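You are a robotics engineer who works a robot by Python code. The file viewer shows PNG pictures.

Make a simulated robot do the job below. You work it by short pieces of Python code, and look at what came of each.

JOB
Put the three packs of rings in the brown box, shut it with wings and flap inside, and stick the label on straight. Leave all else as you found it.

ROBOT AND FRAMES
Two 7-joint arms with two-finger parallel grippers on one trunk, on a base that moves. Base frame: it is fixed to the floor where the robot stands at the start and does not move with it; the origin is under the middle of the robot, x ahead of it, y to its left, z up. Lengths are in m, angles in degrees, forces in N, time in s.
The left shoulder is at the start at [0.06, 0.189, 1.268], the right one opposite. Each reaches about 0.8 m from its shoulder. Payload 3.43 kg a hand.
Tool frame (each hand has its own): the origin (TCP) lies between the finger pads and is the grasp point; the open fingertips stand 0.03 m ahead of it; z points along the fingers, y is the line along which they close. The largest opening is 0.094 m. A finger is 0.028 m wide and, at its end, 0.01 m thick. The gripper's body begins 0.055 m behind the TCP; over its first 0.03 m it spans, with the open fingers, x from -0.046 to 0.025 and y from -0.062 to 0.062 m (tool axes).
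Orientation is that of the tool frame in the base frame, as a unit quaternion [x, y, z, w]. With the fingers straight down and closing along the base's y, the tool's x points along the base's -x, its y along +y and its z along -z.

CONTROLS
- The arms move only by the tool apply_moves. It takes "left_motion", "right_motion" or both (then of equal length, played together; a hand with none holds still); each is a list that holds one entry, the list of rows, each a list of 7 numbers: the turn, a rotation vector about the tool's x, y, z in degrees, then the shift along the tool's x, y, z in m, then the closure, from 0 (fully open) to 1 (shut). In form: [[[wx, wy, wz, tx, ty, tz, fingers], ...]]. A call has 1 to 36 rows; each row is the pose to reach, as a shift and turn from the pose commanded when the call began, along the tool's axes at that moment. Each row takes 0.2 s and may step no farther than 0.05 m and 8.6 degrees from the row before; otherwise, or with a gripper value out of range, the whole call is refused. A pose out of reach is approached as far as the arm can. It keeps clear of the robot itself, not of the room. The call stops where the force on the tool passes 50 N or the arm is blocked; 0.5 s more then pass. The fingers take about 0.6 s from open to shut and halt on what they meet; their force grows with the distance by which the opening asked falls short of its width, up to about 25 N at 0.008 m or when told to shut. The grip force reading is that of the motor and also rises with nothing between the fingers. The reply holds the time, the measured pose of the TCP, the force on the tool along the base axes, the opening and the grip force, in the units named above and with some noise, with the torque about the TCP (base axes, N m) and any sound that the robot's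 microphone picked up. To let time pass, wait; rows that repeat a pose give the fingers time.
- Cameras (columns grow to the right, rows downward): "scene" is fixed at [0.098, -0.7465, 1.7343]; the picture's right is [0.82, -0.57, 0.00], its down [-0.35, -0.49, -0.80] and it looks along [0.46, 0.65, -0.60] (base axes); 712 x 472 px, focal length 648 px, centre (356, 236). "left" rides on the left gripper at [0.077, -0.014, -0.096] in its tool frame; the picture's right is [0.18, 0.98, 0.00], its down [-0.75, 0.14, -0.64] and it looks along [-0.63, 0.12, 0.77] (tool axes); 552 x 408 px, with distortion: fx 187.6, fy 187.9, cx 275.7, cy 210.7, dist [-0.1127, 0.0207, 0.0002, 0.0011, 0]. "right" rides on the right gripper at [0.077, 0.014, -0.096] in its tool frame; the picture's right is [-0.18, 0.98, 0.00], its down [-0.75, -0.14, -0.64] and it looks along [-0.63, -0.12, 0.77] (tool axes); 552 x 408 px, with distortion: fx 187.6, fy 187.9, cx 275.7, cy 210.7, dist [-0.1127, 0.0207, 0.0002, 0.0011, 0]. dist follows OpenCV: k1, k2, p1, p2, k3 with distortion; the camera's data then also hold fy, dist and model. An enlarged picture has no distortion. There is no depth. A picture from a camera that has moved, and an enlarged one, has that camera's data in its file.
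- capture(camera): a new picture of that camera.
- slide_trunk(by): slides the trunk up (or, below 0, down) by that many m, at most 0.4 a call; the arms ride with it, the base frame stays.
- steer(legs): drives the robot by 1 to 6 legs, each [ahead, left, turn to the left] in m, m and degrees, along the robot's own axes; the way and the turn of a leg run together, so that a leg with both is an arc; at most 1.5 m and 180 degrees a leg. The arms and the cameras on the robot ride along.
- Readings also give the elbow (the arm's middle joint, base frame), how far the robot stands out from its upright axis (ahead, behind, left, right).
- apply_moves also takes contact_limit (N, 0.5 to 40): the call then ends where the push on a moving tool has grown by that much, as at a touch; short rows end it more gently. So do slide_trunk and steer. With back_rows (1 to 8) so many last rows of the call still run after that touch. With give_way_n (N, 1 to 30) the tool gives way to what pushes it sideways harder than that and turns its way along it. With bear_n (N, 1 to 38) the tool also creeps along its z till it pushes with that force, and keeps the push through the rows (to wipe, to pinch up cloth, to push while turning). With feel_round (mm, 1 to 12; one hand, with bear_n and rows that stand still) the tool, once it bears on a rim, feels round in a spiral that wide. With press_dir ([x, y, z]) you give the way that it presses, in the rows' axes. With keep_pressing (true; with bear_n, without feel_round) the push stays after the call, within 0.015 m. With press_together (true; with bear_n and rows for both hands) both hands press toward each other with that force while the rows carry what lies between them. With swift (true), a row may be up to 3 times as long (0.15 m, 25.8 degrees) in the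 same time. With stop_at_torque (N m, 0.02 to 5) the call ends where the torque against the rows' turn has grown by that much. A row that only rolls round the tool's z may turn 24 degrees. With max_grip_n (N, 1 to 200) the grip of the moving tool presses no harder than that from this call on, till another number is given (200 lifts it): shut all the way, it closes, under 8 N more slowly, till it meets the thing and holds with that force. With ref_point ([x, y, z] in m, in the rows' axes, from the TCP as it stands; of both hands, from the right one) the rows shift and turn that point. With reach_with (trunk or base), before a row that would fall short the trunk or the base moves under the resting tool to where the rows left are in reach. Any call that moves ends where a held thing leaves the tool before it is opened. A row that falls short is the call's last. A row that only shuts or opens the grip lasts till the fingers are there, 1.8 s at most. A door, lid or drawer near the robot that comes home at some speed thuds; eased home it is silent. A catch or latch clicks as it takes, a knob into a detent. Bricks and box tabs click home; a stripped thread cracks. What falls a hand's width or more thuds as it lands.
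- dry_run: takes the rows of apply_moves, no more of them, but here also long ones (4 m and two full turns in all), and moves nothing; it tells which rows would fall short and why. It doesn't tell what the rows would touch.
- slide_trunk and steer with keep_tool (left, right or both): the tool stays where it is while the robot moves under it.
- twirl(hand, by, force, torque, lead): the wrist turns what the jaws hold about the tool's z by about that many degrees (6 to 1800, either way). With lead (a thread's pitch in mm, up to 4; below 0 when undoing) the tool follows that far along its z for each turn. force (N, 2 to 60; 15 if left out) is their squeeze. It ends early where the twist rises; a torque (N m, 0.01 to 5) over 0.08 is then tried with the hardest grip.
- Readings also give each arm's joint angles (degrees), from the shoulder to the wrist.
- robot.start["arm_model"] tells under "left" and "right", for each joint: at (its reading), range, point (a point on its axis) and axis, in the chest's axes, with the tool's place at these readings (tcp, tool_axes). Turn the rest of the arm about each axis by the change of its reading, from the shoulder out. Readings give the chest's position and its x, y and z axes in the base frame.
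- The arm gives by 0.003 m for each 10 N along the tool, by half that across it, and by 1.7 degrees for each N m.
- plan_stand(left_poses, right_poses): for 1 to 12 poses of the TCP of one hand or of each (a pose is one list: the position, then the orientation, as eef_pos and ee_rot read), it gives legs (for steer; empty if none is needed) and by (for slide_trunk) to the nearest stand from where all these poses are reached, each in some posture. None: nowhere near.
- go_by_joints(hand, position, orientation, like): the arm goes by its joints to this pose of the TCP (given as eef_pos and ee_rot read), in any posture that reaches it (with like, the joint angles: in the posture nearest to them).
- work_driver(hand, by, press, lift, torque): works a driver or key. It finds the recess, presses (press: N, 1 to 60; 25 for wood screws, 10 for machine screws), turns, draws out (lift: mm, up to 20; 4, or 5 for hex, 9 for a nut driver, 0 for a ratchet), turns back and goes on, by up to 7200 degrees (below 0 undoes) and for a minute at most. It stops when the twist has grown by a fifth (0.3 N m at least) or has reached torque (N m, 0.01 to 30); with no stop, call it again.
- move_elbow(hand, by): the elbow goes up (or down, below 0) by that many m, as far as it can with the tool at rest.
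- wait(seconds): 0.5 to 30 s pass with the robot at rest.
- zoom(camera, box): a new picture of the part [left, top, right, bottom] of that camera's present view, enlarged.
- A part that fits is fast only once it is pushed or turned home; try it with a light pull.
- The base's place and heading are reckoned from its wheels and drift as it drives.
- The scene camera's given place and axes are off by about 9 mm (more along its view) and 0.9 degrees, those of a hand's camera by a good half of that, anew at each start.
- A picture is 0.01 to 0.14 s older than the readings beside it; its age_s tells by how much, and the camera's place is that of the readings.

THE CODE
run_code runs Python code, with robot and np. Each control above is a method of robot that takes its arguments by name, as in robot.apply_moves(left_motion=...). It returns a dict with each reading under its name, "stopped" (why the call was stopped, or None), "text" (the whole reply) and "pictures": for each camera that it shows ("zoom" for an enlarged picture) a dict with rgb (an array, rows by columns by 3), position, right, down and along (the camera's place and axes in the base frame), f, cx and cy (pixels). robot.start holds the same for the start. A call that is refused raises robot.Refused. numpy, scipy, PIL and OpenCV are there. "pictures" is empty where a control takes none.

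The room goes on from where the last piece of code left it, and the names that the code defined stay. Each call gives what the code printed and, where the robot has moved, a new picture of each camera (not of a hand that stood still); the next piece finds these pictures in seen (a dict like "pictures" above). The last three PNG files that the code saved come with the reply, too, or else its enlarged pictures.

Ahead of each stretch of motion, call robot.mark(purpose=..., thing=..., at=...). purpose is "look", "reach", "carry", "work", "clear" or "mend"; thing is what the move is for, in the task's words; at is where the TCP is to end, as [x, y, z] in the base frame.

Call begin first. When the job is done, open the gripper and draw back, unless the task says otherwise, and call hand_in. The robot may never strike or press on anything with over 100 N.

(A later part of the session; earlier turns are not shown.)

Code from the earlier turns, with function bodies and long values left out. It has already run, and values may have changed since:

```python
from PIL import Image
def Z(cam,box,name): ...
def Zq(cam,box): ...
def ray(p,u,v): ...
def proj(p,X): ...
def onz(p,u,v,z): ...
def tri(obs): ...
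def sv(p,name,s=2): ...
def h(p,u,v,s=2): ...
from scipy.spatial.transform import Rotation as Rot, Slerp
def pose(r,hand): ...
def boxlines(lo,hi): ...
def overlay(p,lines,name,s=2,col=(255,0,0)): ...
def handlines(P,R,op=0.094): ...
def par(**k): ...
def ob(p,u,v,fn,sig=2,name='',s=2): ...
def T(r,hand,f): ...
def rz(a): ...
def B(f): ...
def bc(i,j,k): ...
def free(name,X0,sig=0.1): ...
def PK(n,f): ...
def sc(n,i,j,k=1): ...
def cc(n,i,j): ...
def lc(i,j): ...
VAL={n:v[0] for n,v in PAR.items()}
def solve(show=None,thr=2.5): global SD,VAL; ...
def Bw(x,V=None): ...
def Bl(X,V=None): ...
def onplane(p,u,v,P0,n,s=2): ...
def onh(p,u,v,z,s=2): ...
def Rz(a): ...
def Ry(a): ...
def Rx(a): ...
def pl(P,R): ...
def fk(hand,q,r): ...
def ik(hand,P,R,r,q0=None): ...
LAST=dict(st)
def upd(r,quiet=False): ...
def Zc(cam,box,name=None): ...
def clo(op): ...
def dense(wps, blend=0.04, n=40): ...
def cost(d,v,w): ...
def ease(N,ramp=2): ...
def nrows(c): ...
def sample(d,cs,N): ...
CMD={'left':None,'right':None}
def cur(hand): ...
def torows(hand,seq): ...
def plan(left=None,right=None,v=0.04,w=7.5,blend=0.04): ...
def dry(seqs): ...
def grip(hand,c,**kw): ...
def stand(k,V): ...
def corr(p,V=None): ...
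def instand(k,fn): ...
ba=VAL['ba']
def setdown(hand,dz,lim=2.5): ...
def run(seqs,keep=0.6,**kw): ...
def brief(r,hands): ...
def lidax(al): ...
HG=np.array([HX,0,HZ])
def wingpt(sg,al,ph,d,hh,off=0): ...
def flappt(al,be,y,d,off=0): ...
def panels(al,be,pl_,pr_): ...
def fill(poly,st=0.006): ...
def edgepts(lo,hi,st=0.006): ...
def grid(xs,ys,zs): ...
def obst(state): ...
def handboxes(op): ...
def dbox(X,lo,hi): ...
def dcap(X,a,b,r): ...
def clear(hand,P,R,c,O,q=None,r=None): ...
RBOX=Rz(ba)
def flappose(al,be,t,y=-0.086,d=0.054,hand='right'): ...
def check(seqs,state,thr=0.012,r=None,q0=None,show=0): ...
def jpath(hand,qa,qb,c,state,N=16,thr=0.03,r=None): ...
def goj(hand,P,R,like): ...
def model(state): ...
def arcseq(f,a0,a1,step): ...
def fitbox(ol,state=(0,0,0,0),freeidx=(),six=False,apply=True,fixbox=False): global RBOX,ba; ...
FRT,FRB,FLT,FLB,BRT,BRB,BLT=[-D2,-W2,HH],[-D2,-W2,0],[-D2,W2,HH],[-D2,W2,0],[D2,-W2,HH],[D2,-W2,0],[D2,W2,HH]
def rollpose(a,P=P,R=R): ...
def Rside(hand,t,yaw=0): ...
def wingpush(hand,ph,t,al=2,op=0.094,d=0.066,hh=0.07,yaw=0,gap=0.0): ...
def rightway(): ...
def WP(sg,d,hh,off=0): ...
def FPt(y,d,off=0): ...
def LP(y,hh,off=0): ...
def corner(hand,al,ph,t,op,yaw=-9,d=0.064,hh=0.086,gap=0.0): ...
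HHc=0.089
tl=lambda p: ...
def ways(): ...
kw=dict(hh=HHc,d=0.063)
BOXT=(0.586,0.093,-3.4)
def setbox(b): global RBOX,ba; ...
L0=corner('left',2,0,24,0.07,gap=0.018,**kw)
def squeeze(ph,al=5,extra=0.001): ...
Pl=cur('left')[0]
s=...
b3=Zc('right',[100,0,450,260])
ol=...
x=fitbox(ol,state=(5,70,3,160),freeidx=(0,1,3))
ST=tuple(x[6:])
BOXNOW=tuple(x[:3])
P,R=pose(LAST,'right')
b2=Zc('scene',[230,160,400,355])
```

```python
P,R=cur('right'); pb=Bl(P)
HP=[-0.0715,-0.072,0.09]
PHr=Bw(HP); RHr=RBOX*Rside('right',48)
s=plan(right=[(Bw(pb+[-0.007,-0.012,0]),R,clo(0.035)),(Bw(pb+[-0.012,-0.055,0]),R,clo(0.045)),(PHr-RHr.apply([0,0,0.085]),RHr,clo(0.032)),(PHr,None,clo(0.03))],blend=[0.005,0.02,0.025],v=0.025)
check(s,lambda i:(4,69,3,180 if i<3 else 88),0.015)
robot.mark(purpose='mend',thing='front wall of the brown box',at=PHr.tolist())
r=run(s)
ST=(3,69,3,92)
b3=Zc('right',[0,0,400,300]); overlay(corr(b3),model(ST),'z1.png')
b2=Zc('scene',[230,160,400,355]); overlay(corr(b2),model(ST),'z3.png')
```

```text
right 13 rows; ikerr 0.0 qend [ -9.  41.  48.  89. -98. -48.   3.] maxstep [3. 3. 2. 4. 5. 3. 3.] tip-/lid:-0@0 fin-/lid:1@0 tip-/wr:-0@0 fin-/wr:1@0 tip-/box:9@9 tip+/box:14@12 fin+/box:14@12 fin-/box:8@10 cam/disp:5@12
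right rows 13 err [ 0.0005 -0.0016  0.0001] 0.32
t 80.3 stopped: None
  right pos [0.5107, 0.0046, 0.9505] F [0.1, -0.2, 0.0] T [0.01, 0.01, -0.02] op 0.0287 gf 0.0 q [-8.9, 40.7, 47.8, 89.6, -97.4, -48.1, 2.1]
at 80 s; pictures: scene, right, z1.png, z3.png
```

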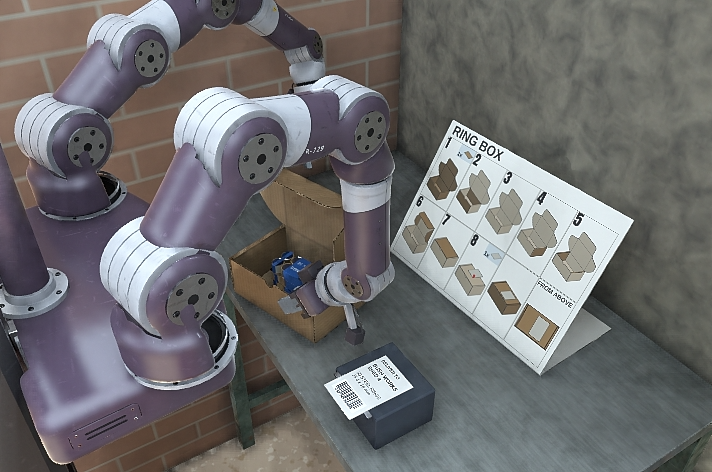

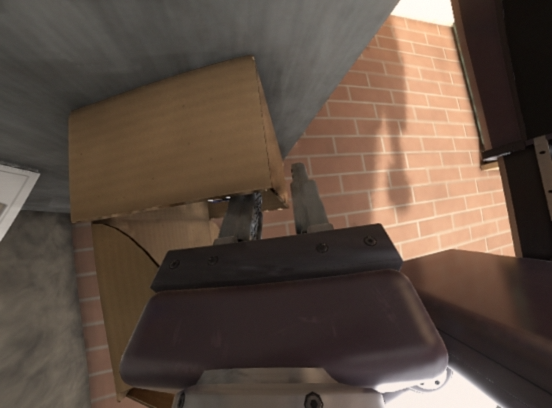

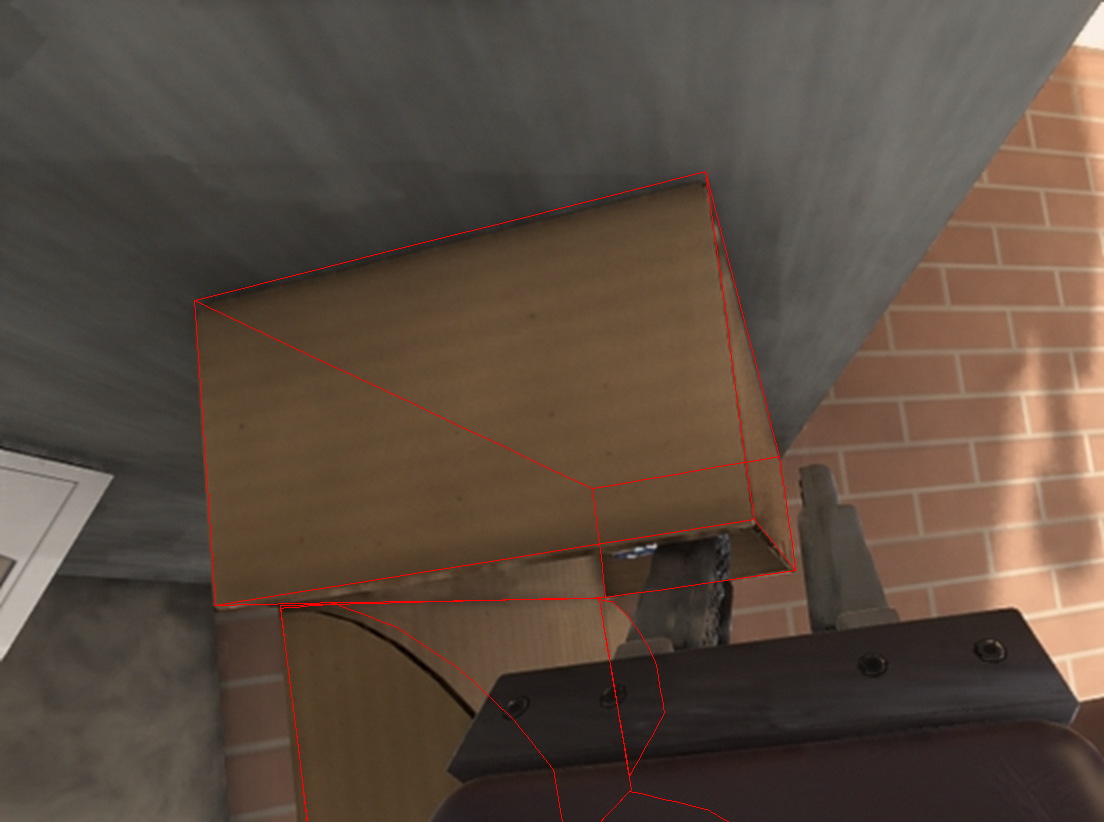

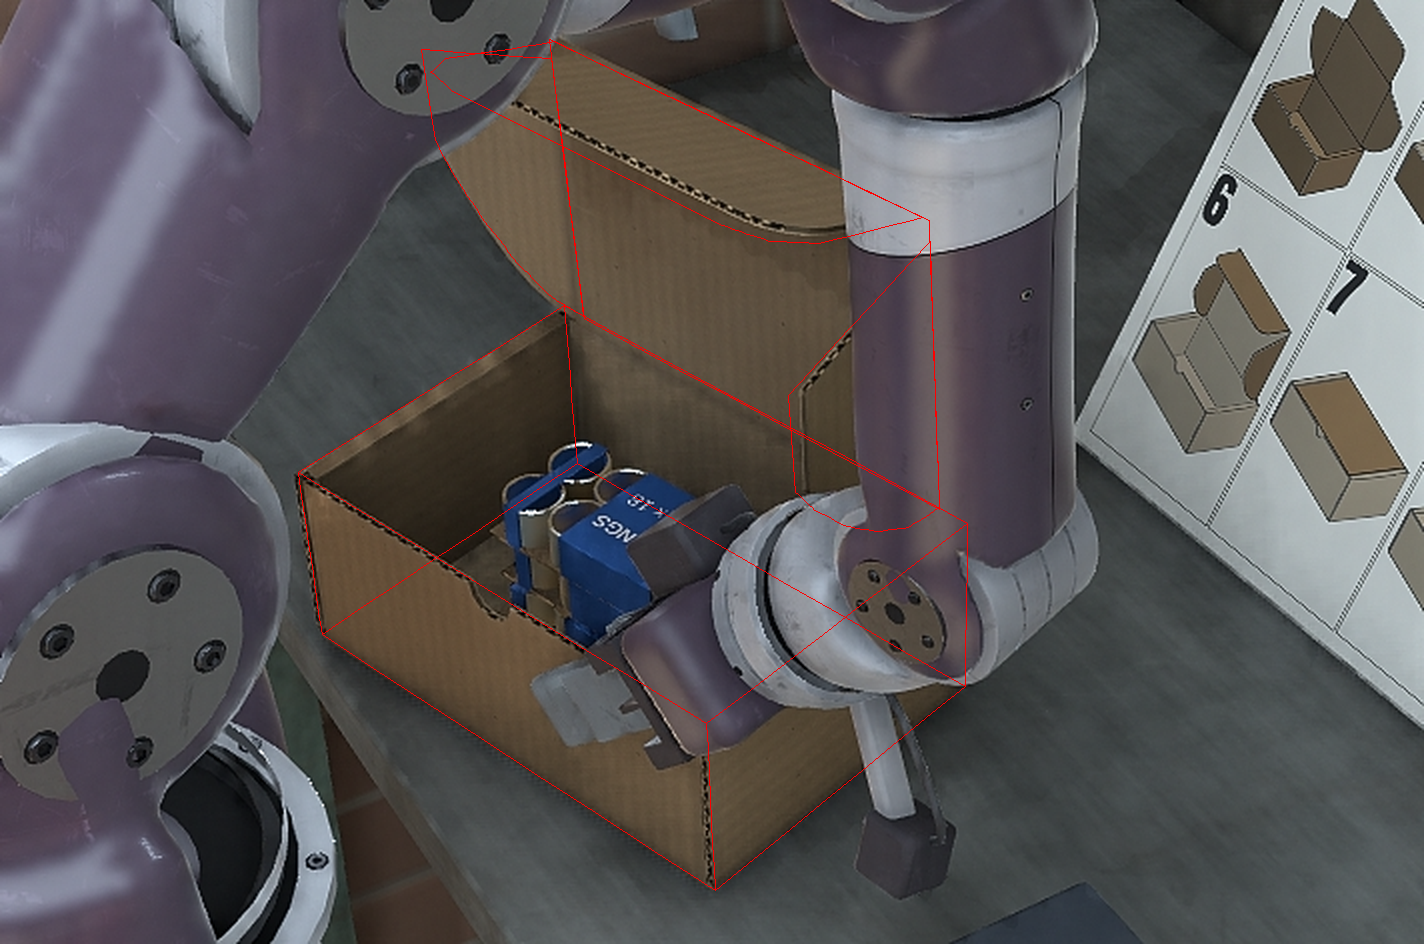

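```python
r=grip('right',1.0,max_grip_n=200)
P,R=pose(r,'right'); hp=Bl(P); hR=RBOX.inv()*R
setbox(BOXT)
robot.mark(purpose='mend',thing='brown box',at=Bw(hp).tolist())
CMD['right']=None
r=run(plan(right=[(Bw(hp),RBOX*hR,None)],w=4))
ST=(1,67,2,94)
b3=Zc('right',[20,20,400,408]); overlay(corr(b3),model(ST),'z1.png')
b4=Zc('left',[100,60,350,260]); overlay(corr(b4),model(ST),'z2.png')
b2=Zc('scene',[240,160,400,345]); overlay(corr(b2),model(ST),'z3.png')
```

```text
t 80.8 stopped: None
  right pos [0.5104, 0.0049, 0.9506] F [0.27, -0.3, 0.14] T [0.0, 0.01, 0.01] op 0.006 gf 25.3 q [-9.0, 40.6, 47.8, 89.7, -97.3, -48.0, 2.1]
right rows 7 err [-0.0001  0.0014 -0.0004] 0.39
t 82.7 stopped: None
  right pos [0.51, 0.0255, 0.9502] F [-0.1, -0.3, 2.9] T [0.06, 0.05, 0.14] op 0.0061 gf 24.7 q [-13.8, 34.5, 56.7, 92.6, -69.9, -49.0, -4.9]
at 83 s; pictures: scene, right, z1.png, z2.png, z3.png
```

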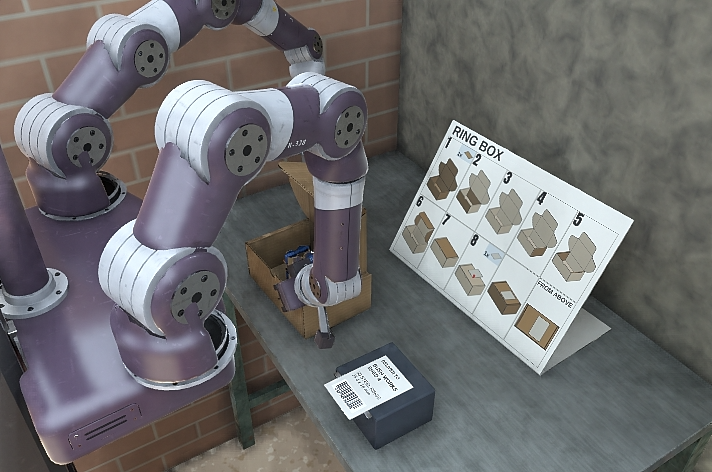

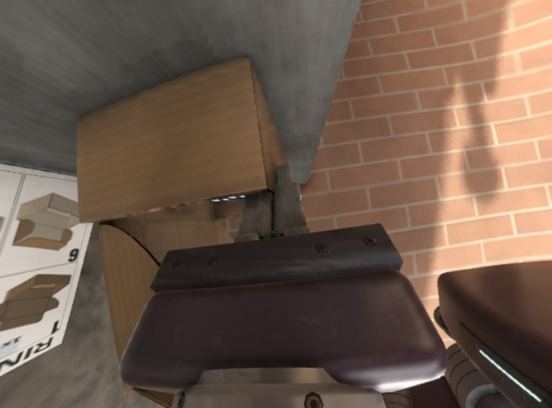

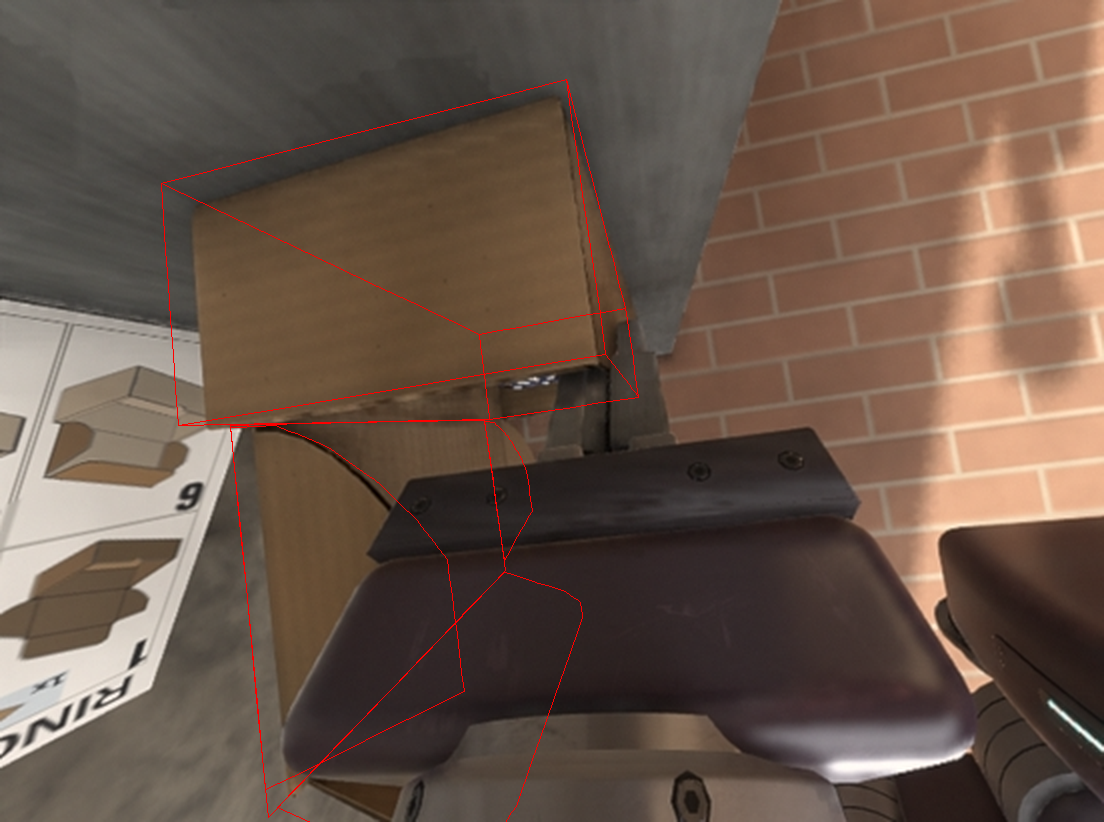

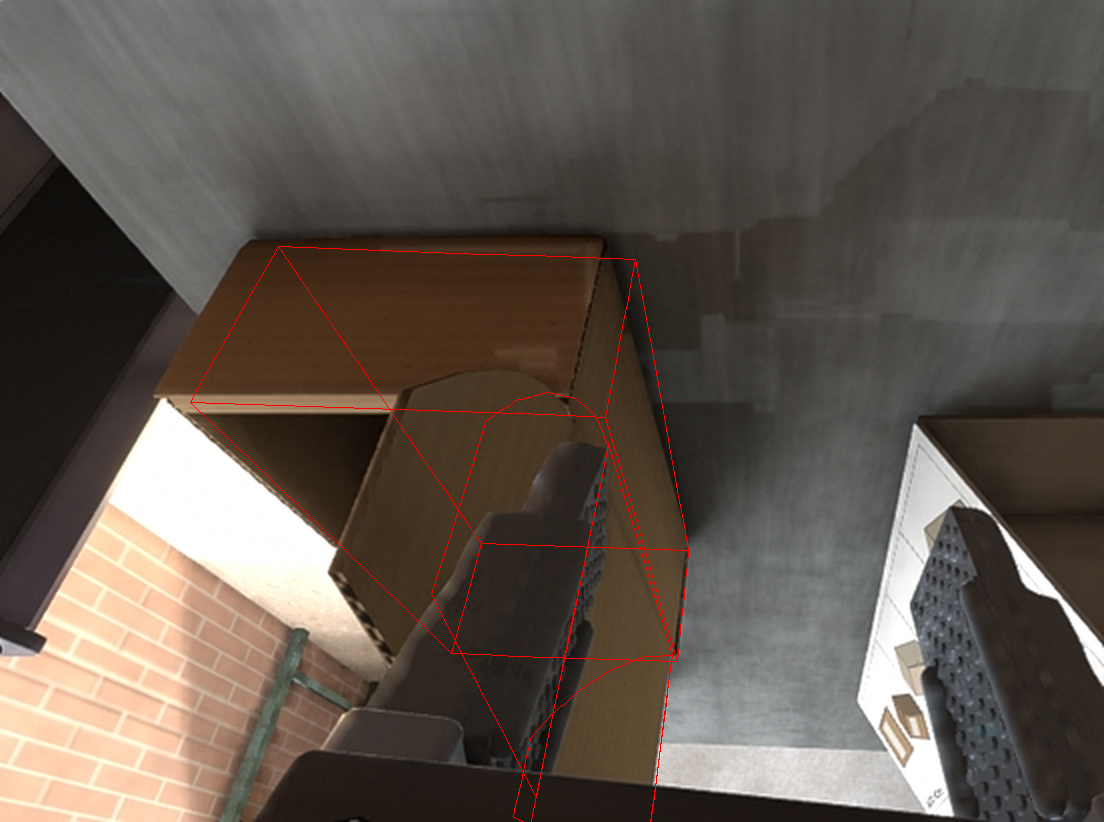

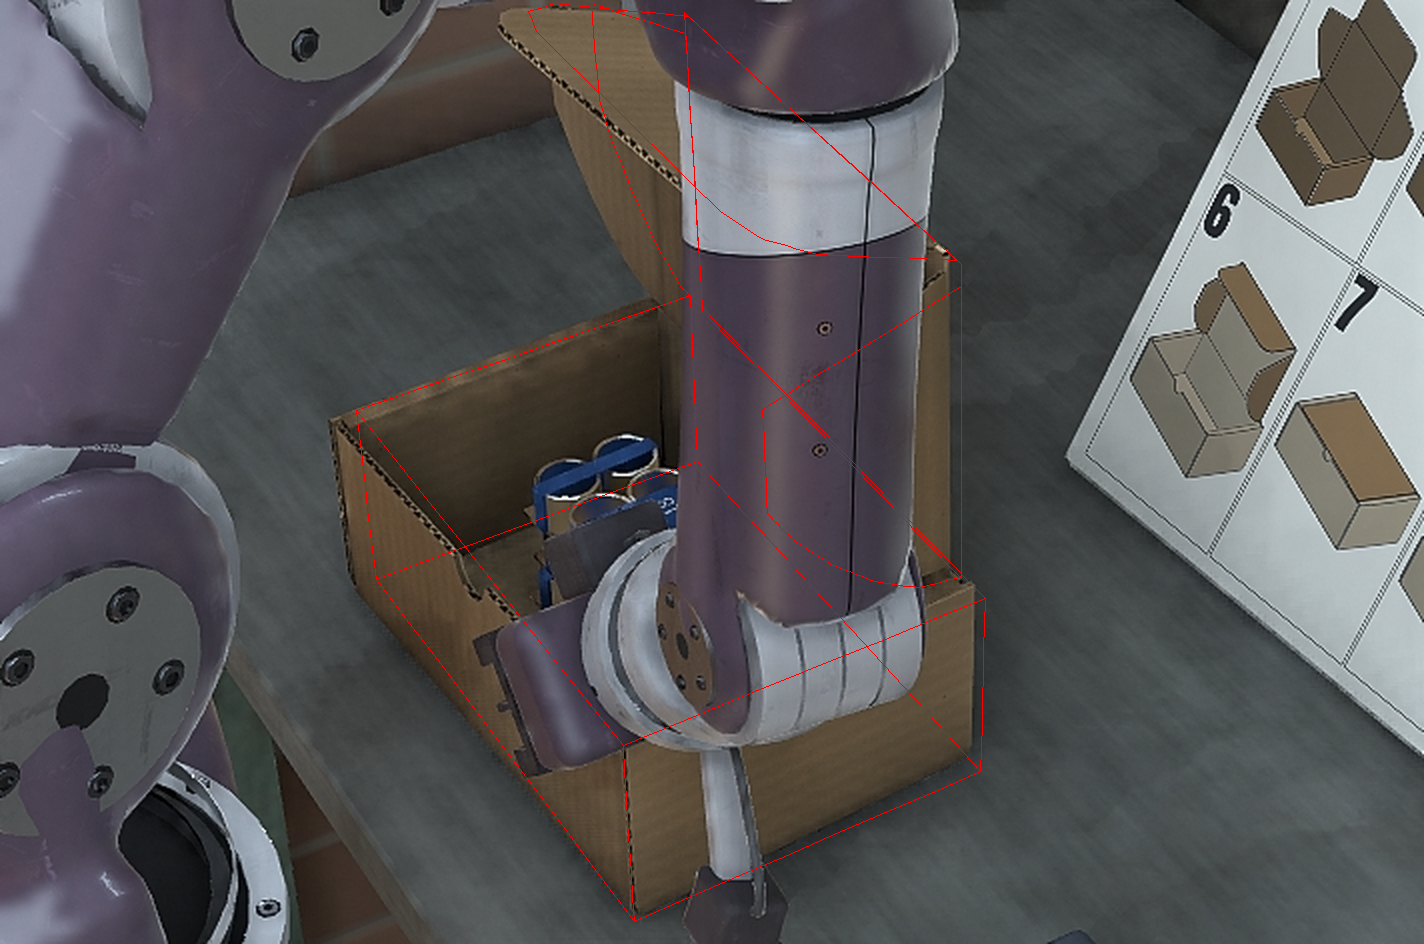

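```python
ol=[(b2,634,915,FRB),(b2,330,419,FLT),(b2,352,586,FLB),(b2,974,583,BRT),(b2,971,752,BRB),(b3,598,365,FRT),(b3,206,427,BRT),(b4,154,397,FLT),(b4,571,394,BLT),(b4,677,657,BRT),
(b2,947,254,LP(-0.096,0.139)),(b4,331,572,WP(1,0.075,0.105)),(b4,405,392,WP(1,0.075,0.06)),(b2,553,97,WP(1,0.075,0.06)),(b2,499,25,FPt(0.084,0.074))]
x=fitbox(ol,state=(1,67,2,94),freeidx=(0,1,2)); ST=tuple(x[6:]); AL=2.5
P,R=cur('left'); print('front tip',Bl(P+R.apply([-0.010,-0.04,0.025])))
tl=lambda p:np.interp(p,[0,99],[26,52])
s=plan(left=[corner('left',AL,2,26,0.07,gap=0.005,**kw)]+[corner('left',AL,p,tl(p),0.07,**kw) for p in (12,24,36,46)],v=0.012,blend=0.006)
check(s,(AL,67,150,94),0.02)
robot.mark(purpose='work',thing='left wing of the brown box',at=s['left'][-1][0].tolist())
r=run(s); brief(r,['right'])
ST=(AL,67,46,94)
b4=Zc('left',[60,0,400,260]); overlay(corr(b4),model(ST),'z2.png')
```

```text
box [ 0.5822  0.0985 -0.3882  0.      0.      0.    ] state [ 1.2 70.6  3.  94. ] res [[2.0, 2.0], [1.0, -2.0], [1.0, -0.0], [1.0, -0.0], [-0.0, 4.0], [3.0, -9.0], [4.0, -2.0], [6.0, 1.0], [-0.0, 3.0], [1.0, -1.0], [1.0, -5.0], [0.0, -3.0], [-1.0, -2.0], [4.0, 4.0], [-3.0, -1.0]]
front tip [0.1051 0.1539 0.1748]
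left 10 rows; ikerr 0.0 qend [  25.   50.   13.   81. -144.  -62.   30.] maxstep [1. 2. 1. 3. 2. 1. 3.] 
left rows 10 err [-0.0001  0.0002 -0.0004] 0.06
t 85.2 stopped: None
  left pos [0.6524, 0.2592, 1.0475] F [2.3, 0.8, -1.1] T [0.06, -0.08, -0.01] op 0.0695 gf 0.1 q [24.9, 49.4, 13.3, 82.2, -143.7, -62.0, 29.7]
t 85.2 stopped: None
  right pos [0.5099, 0.0255, 0.9502] F [-0.7, -0.7, 3.5] T [0.06, 0.06, 0.21] op 0.0061 gf 24.7 q [-13.7, 34.5, 56.7, 92.7, -70.2, -49.0, -4.8]
at 85 s; pictures: scene, left, z2.png
```

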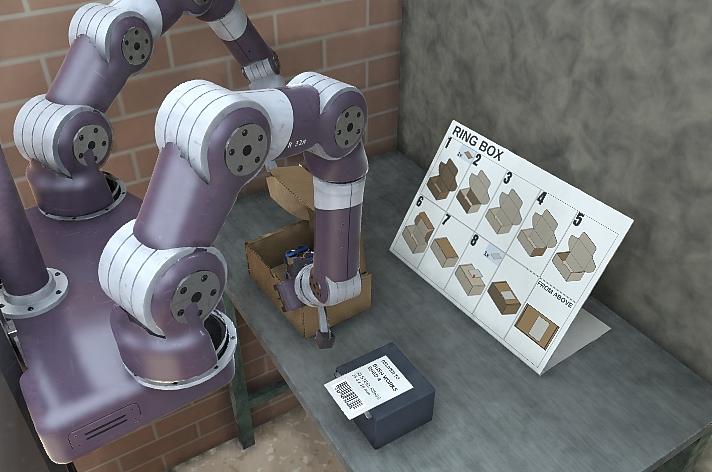

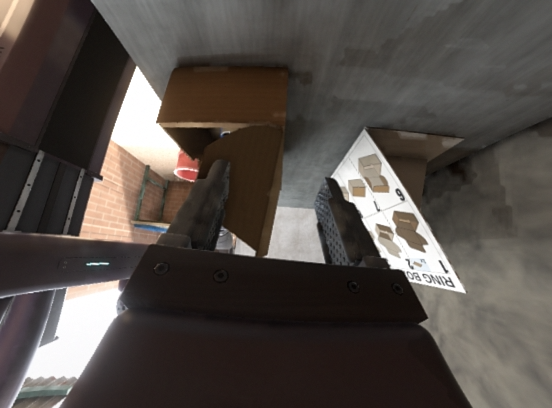

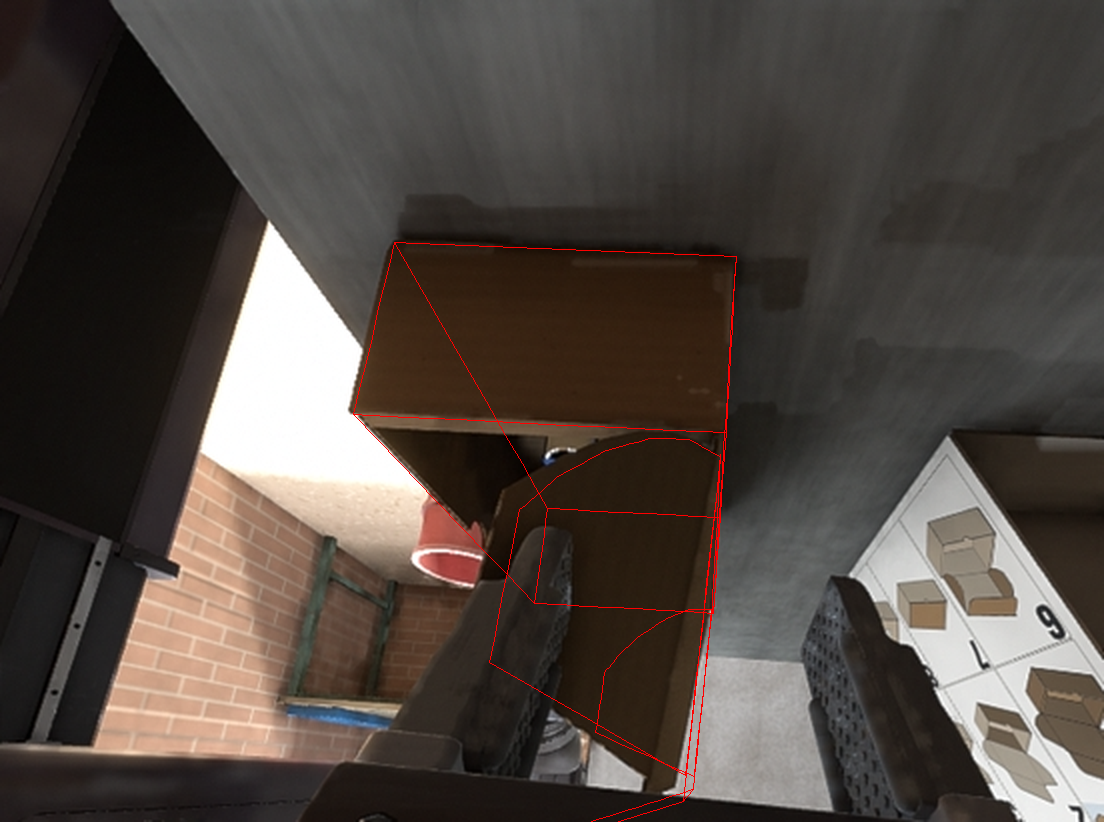

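```python
sL=arcseq(lambda p:corner('left',np.interp(p,[46,101],[2.5,5]),p,tl(p),0.07,**kw),46,101,9)
robot.mark(purpose='work',thing='left wing of the brown box',at=sL[-1][0].tolist())
r=run({'left':sL}); brief(r,['right'])
ST=(5,70,101,94)
b4=Zc('left',[60,0,400,260]); overlay(corr(b4),model(ST),'z2.png')
b3=Zc('right',[40,150,300,408]); overlay(corr(b3),model(ST),'z1.png')
b2=Zc('scene',[240,150,400,345]); overlay(corr(b2),model(ST),'z3.png')
```

```text
left rows 9 err [-0.0018  0.0003  0.0004] 0.31
t 87.4 stopped: None
  left pos [0.6308, 0.2093, 1.0408] F [0.3, 0.8, 0.8] T [0.02, 0.03, -0.04] op 0.0698 gf 0.0 q [24.2, 51.3, 16.9, 84.5, -132.8, -68.0, 19.0]
t 87.4 stopped: None
  right pos [0.5099, 0.0254, 0.9502] F [-0.5, -0.7, 3.9] T [-0.05, 0.0, 0.19] op 0.0061 gf 24.8 q [-13.7, 34.5, 56.6, 92.6, -70.2, -49.0, -4.8]
at 87 s; pictures: scene, left, z2.png, z1.png, z3.png
```

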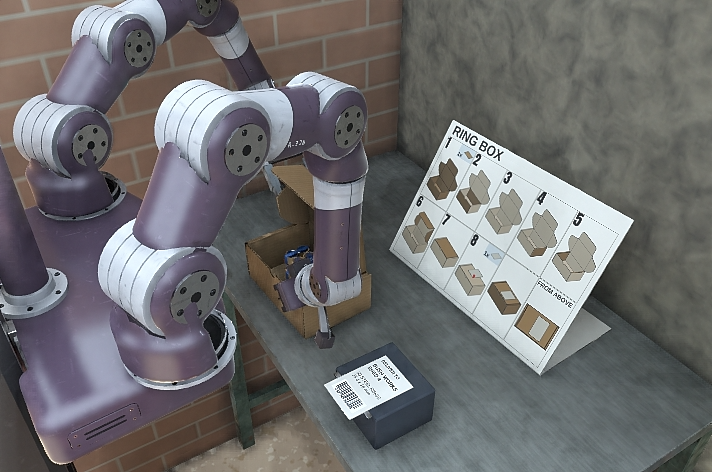

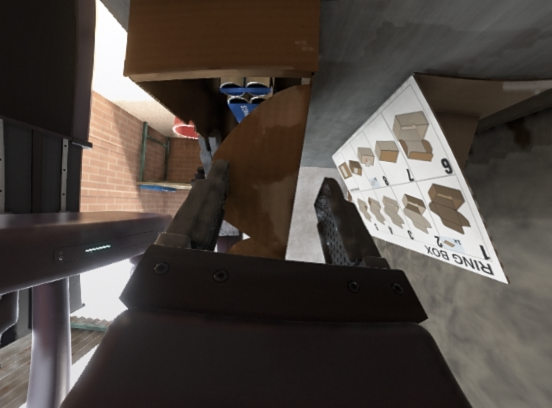

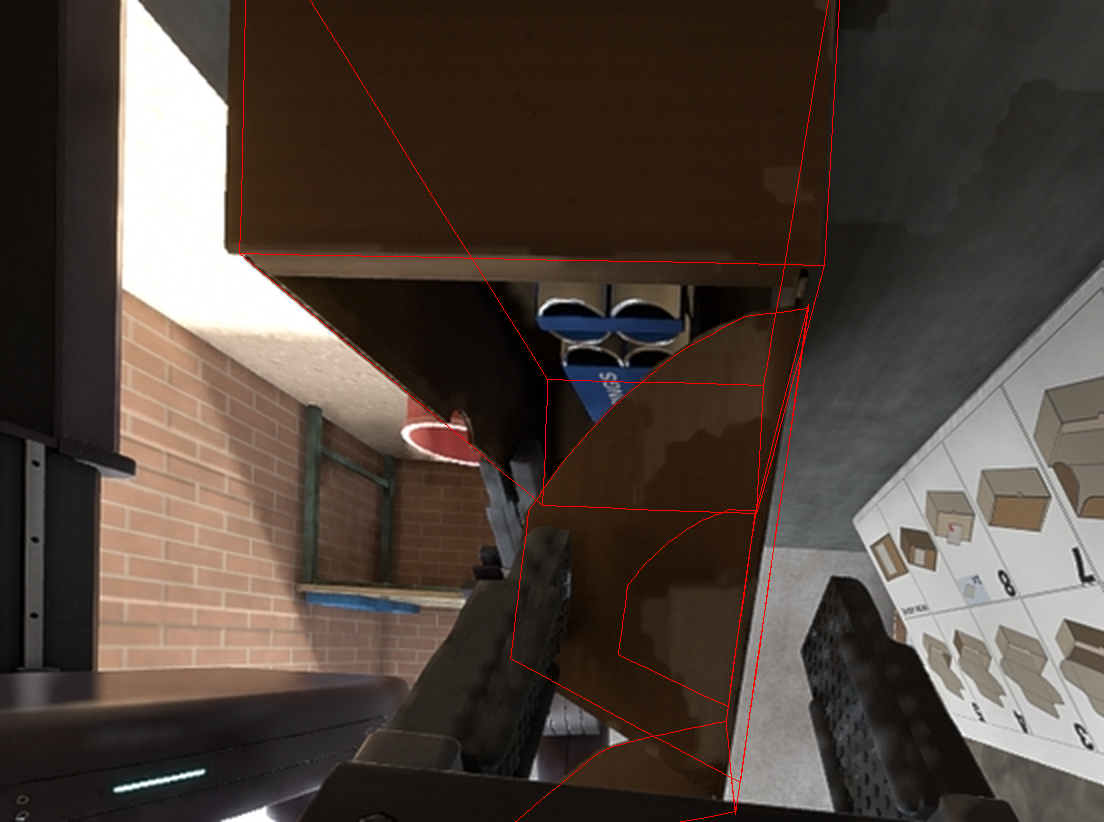

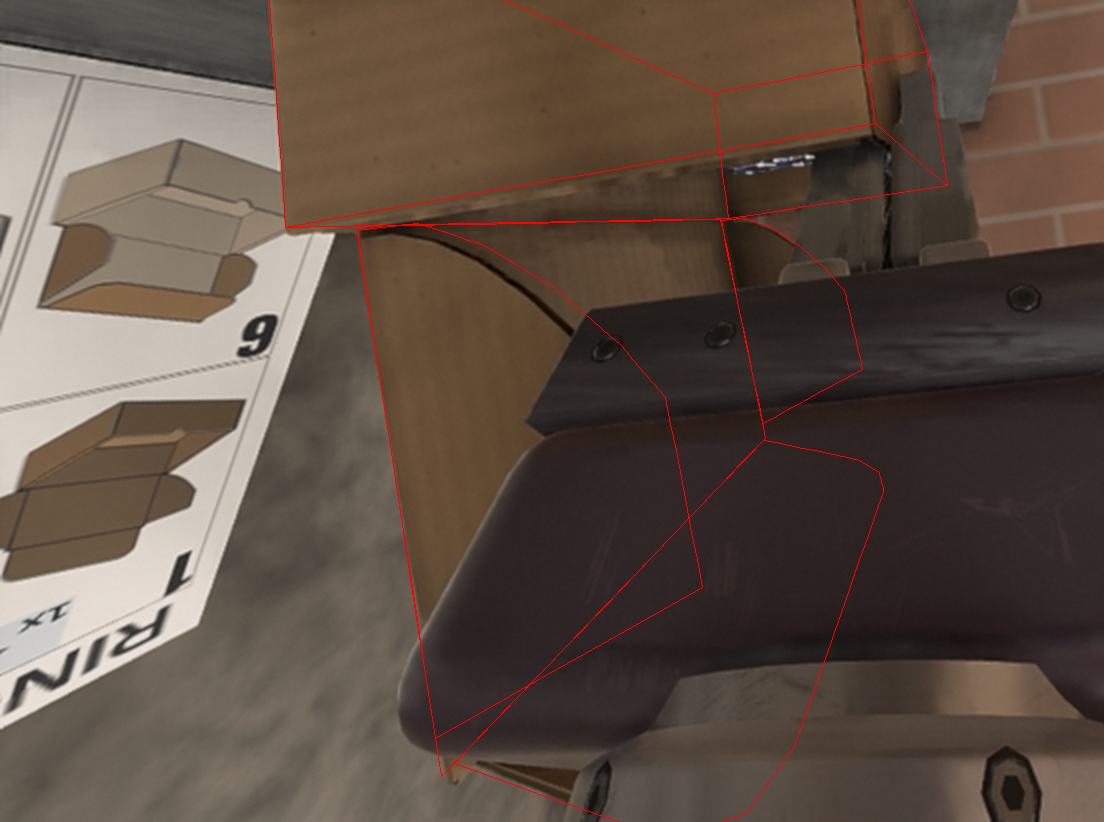

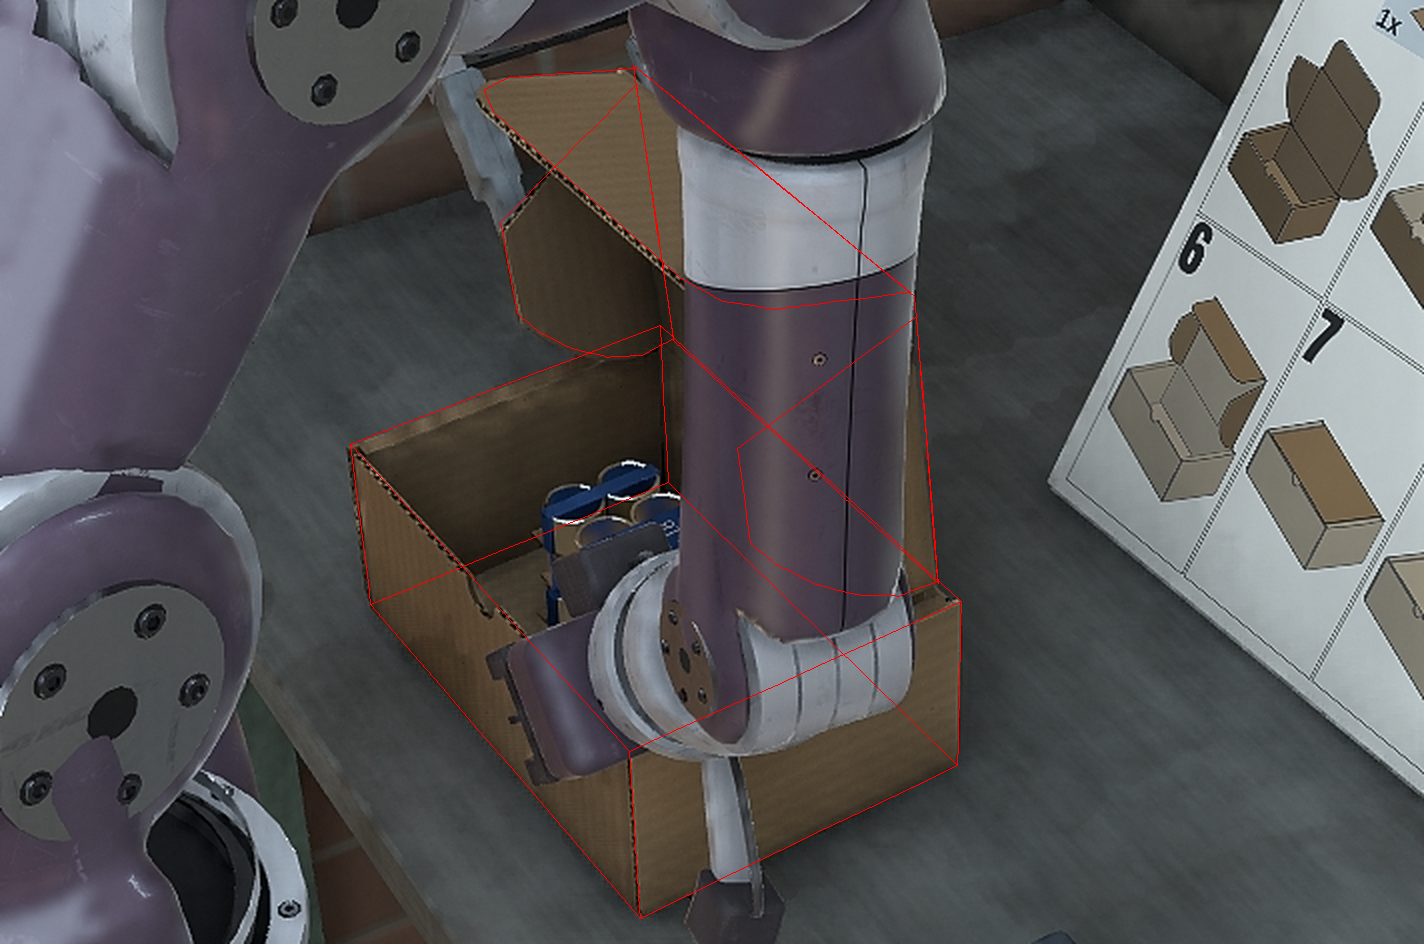

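```python
sL=[corner('left',5,101,52,0.063,**kw),corner('left',6,101,52,0.056,**kw)]+arcseq(lambda a:corner('left',a,101,52,0.056,**kw),6,40,4)
als=[5,6]+arcseq(lambda a:a,6,40,4)
check({'left':sL,'right':[cur('right')+(clo(0.006),)]*len(sL)},lambda i:(als[i],70,101,95),0.015)
robot.mark(purpose='work',thing='lid of the brown box',at=sL[-1][0].tolist())
r=run({'left':sL},contact_limit=8); brief(r,['right'])
ST=(40,70,101,94)
b4=Zc('left',[60,0,450,280]); overlay(corr(b4),model(ST),'z2.png')
b3=Zc('right',[40,150,300,408]); overlay(corr(b3),model(ST),'z1.png')
b2=Zc('scene',[230,170,400,345]); overlay(corr(b2),model(ST),'z3.png')
```

```text
left 13 rows; ikerr 0.0 qend [  34.   42.   37.   96. -106.  -58.  -44.] maxstep [1. 2. 2. 2. 3. 2. 7.] tip+/lid:3@12 fin+/lid:6@1 tip+/wl:6@1 tip-/wl:1@12 fin+/wl:6@1 fin-/wl:15@12 tip-/box:14@12
right 13 rows; ikerr 0.0 qend [-14.  35.  57.  92. -70. -49.  -5.] maxstep [0. 0. 0. 0. 0. 0. 0.] tip+/box:0@0 tip-/box:2@12 fin+/box:1@12 fin-/box:1@0 body/wr:8@12 fin-/wr:1@12 block/flap:2@12
left rows 13 err [0.0258 0.0015 0.0238] 17.94
t 89.9 stopped: stopped in row 9 (left hand): the force on the tool changed by as much as was asked; the commanded pose now lies on the row's line, as far along as the tool got
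  left pos [0.6025, 0.212, 1.0302] F [2.5, 2.0, -0.2] T [-0.02, -0.04, 0.09] op 0.057 gf 2.2 q [28.7, 43.0, 26.1, 94.5, -120.5, -58.6, -10.2]
t 89.9 stopped: stopped in row 9 (left hand): the force on the tool changed by as much as was asked; the commanded pose now lies on the row's line, as far along as the tool got
  right pos [0.5086, 0.0245, 0.9504] F [-1.4, -1.0, -0.3] T [0.09, 0.09, 0.28] op 0.0065 gf 25.2 q [-13.5, 34.8, 56.3, 92.7, -71.5, -49.0, -4.4]
at 90 s; pictures: scene, left, z2.png, z1.png, z3.png
```

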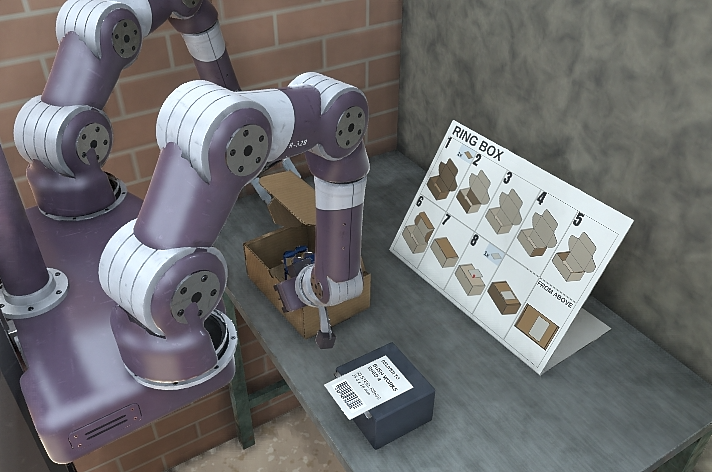

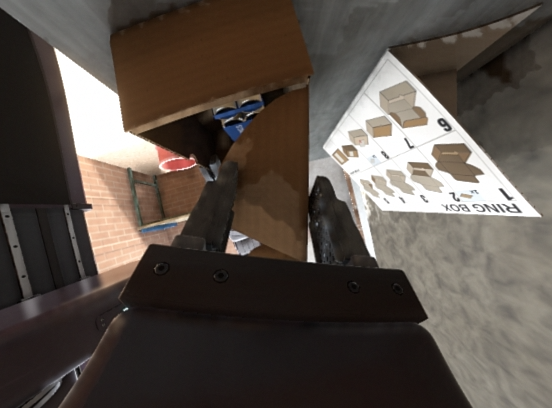

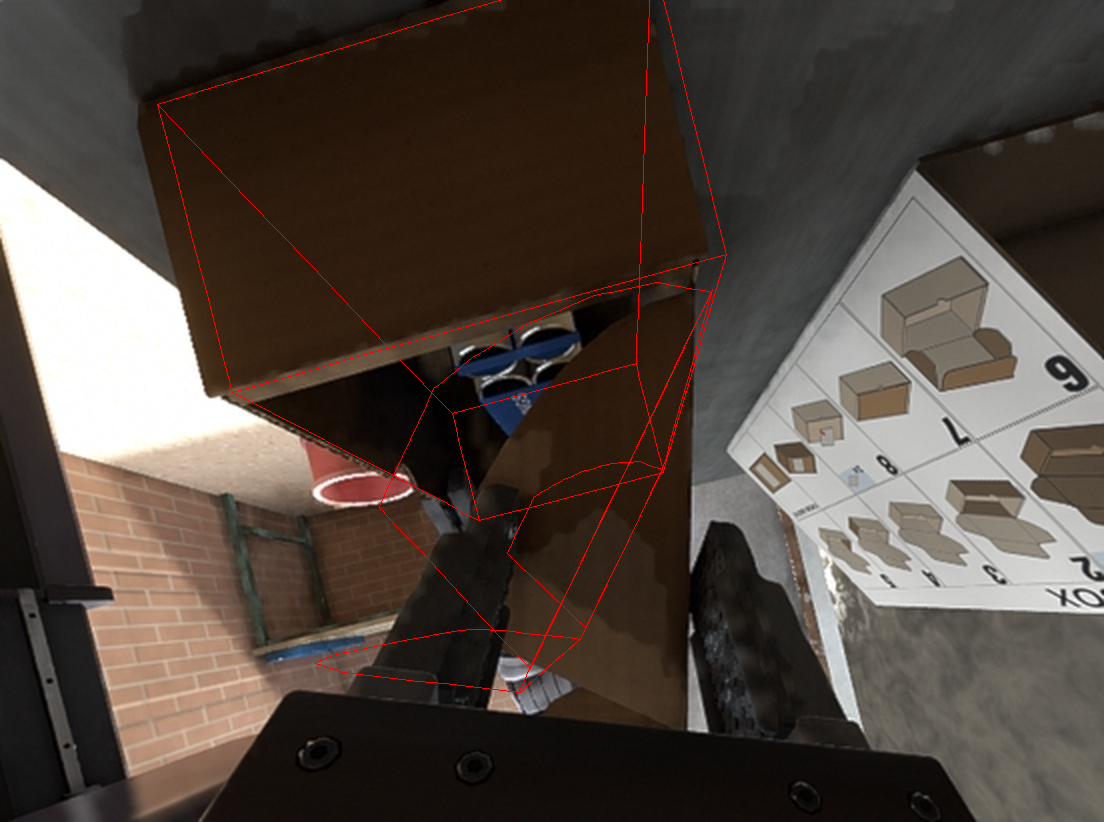

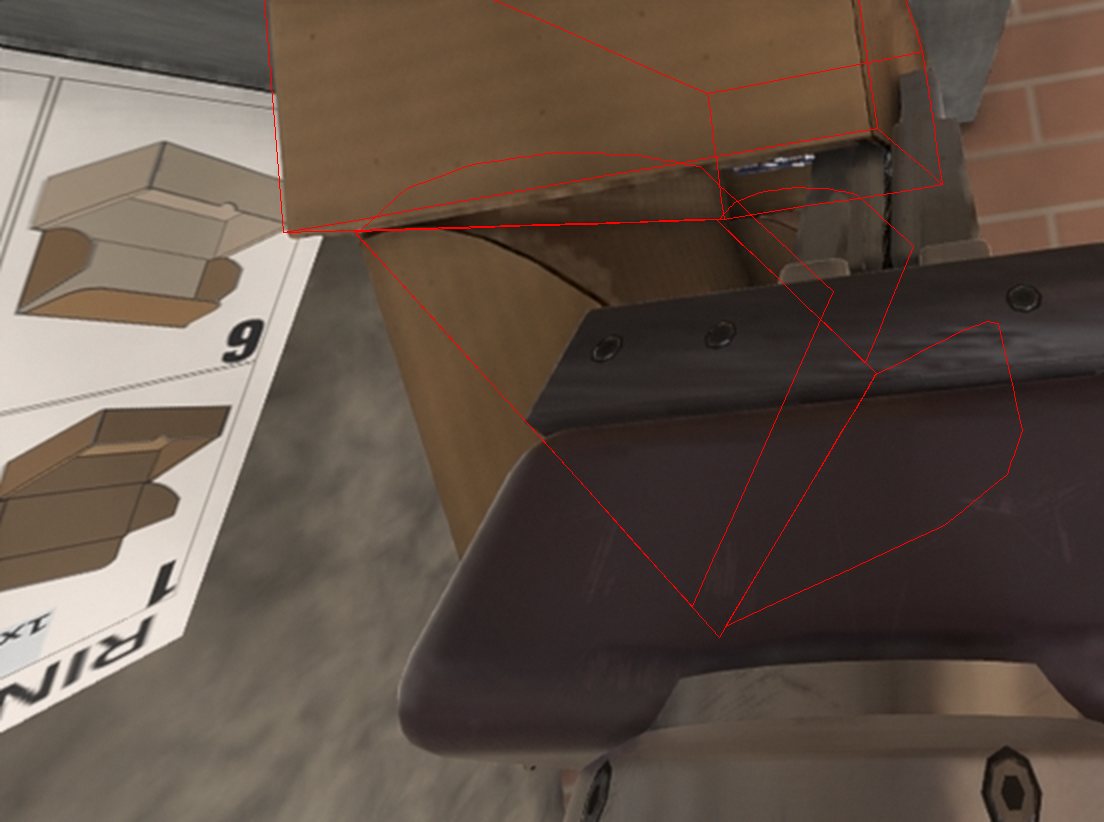

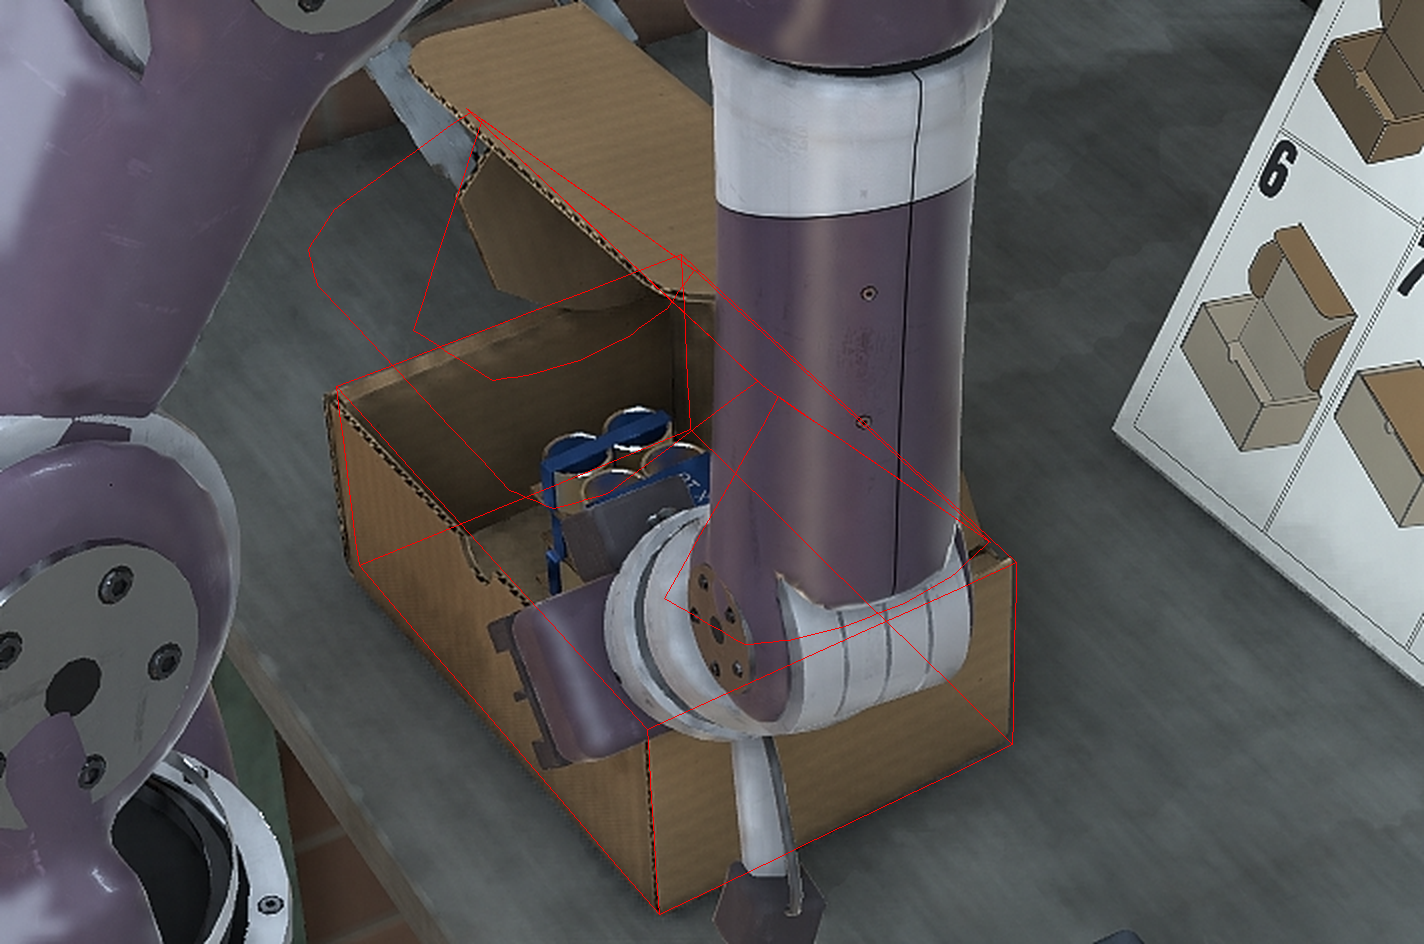

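```python
def bright(p,name,g=0.6):
    im=(255*(p['rgb']/255.)**g).astype(np.uint8); im=Image.fromarray(im); im.resize((im.width*2,im.height*2),Image.LANCZOS).save(name)
c1=Zc('left',[225,55,325,135]); bright(c1,'z1.png',0.5)
c2=Zc('right',[75,190,175,265]); bright(c2,'z2.png')
c3=Zc('scene',[262,195,322,245]); bright(c3,'z3.png')
ol=[(b2,657,914,FRB),(b2,323,397,FLT),(b2,348,572,FLB),(b2,1015,559,BRT),(b2,1012,740,BRB),(b3,286,236,BRT),(b4,206,396,FLT),(b4,708,256,BLT),
(b2,457,196,WP(1,0.075,0.105)),(b2,497,288,WP(1,0.075,0.06)),(b2,410,66,FPt(0.084,0.074)),(b2,668,289,FPt(-0.084,0.074)),(b2,580,2,LP(0.096,0.139)),(b3,530,768,LP(-0.096,0.139))]
x=fitbox(ol,state=(16,70,100,94),freeidx=(0,1,2),six=True,apply=False)
```

```text
box [ 0.5789  0.0969  0.7178  0.0005 -0.5543  0.083 ] state [ 14.8  69.3 101.5  94. ] res [[4.0, 4.0], [3.0, -1.0], [2.0, 4.0], [-2.0, 0.0], [-2.0, 3.0], [6.0, 2.0], [16.0, 3.0], [-0.0, -1.0], [0.0, 1.0], [-1.0, 0.0], [-0.0, -6.0], [10.0, 6.0], [1.0, -6.0], [8.0, -1.0]]
at 90 s; pictures: z1.png, z2.png, z3.png
```

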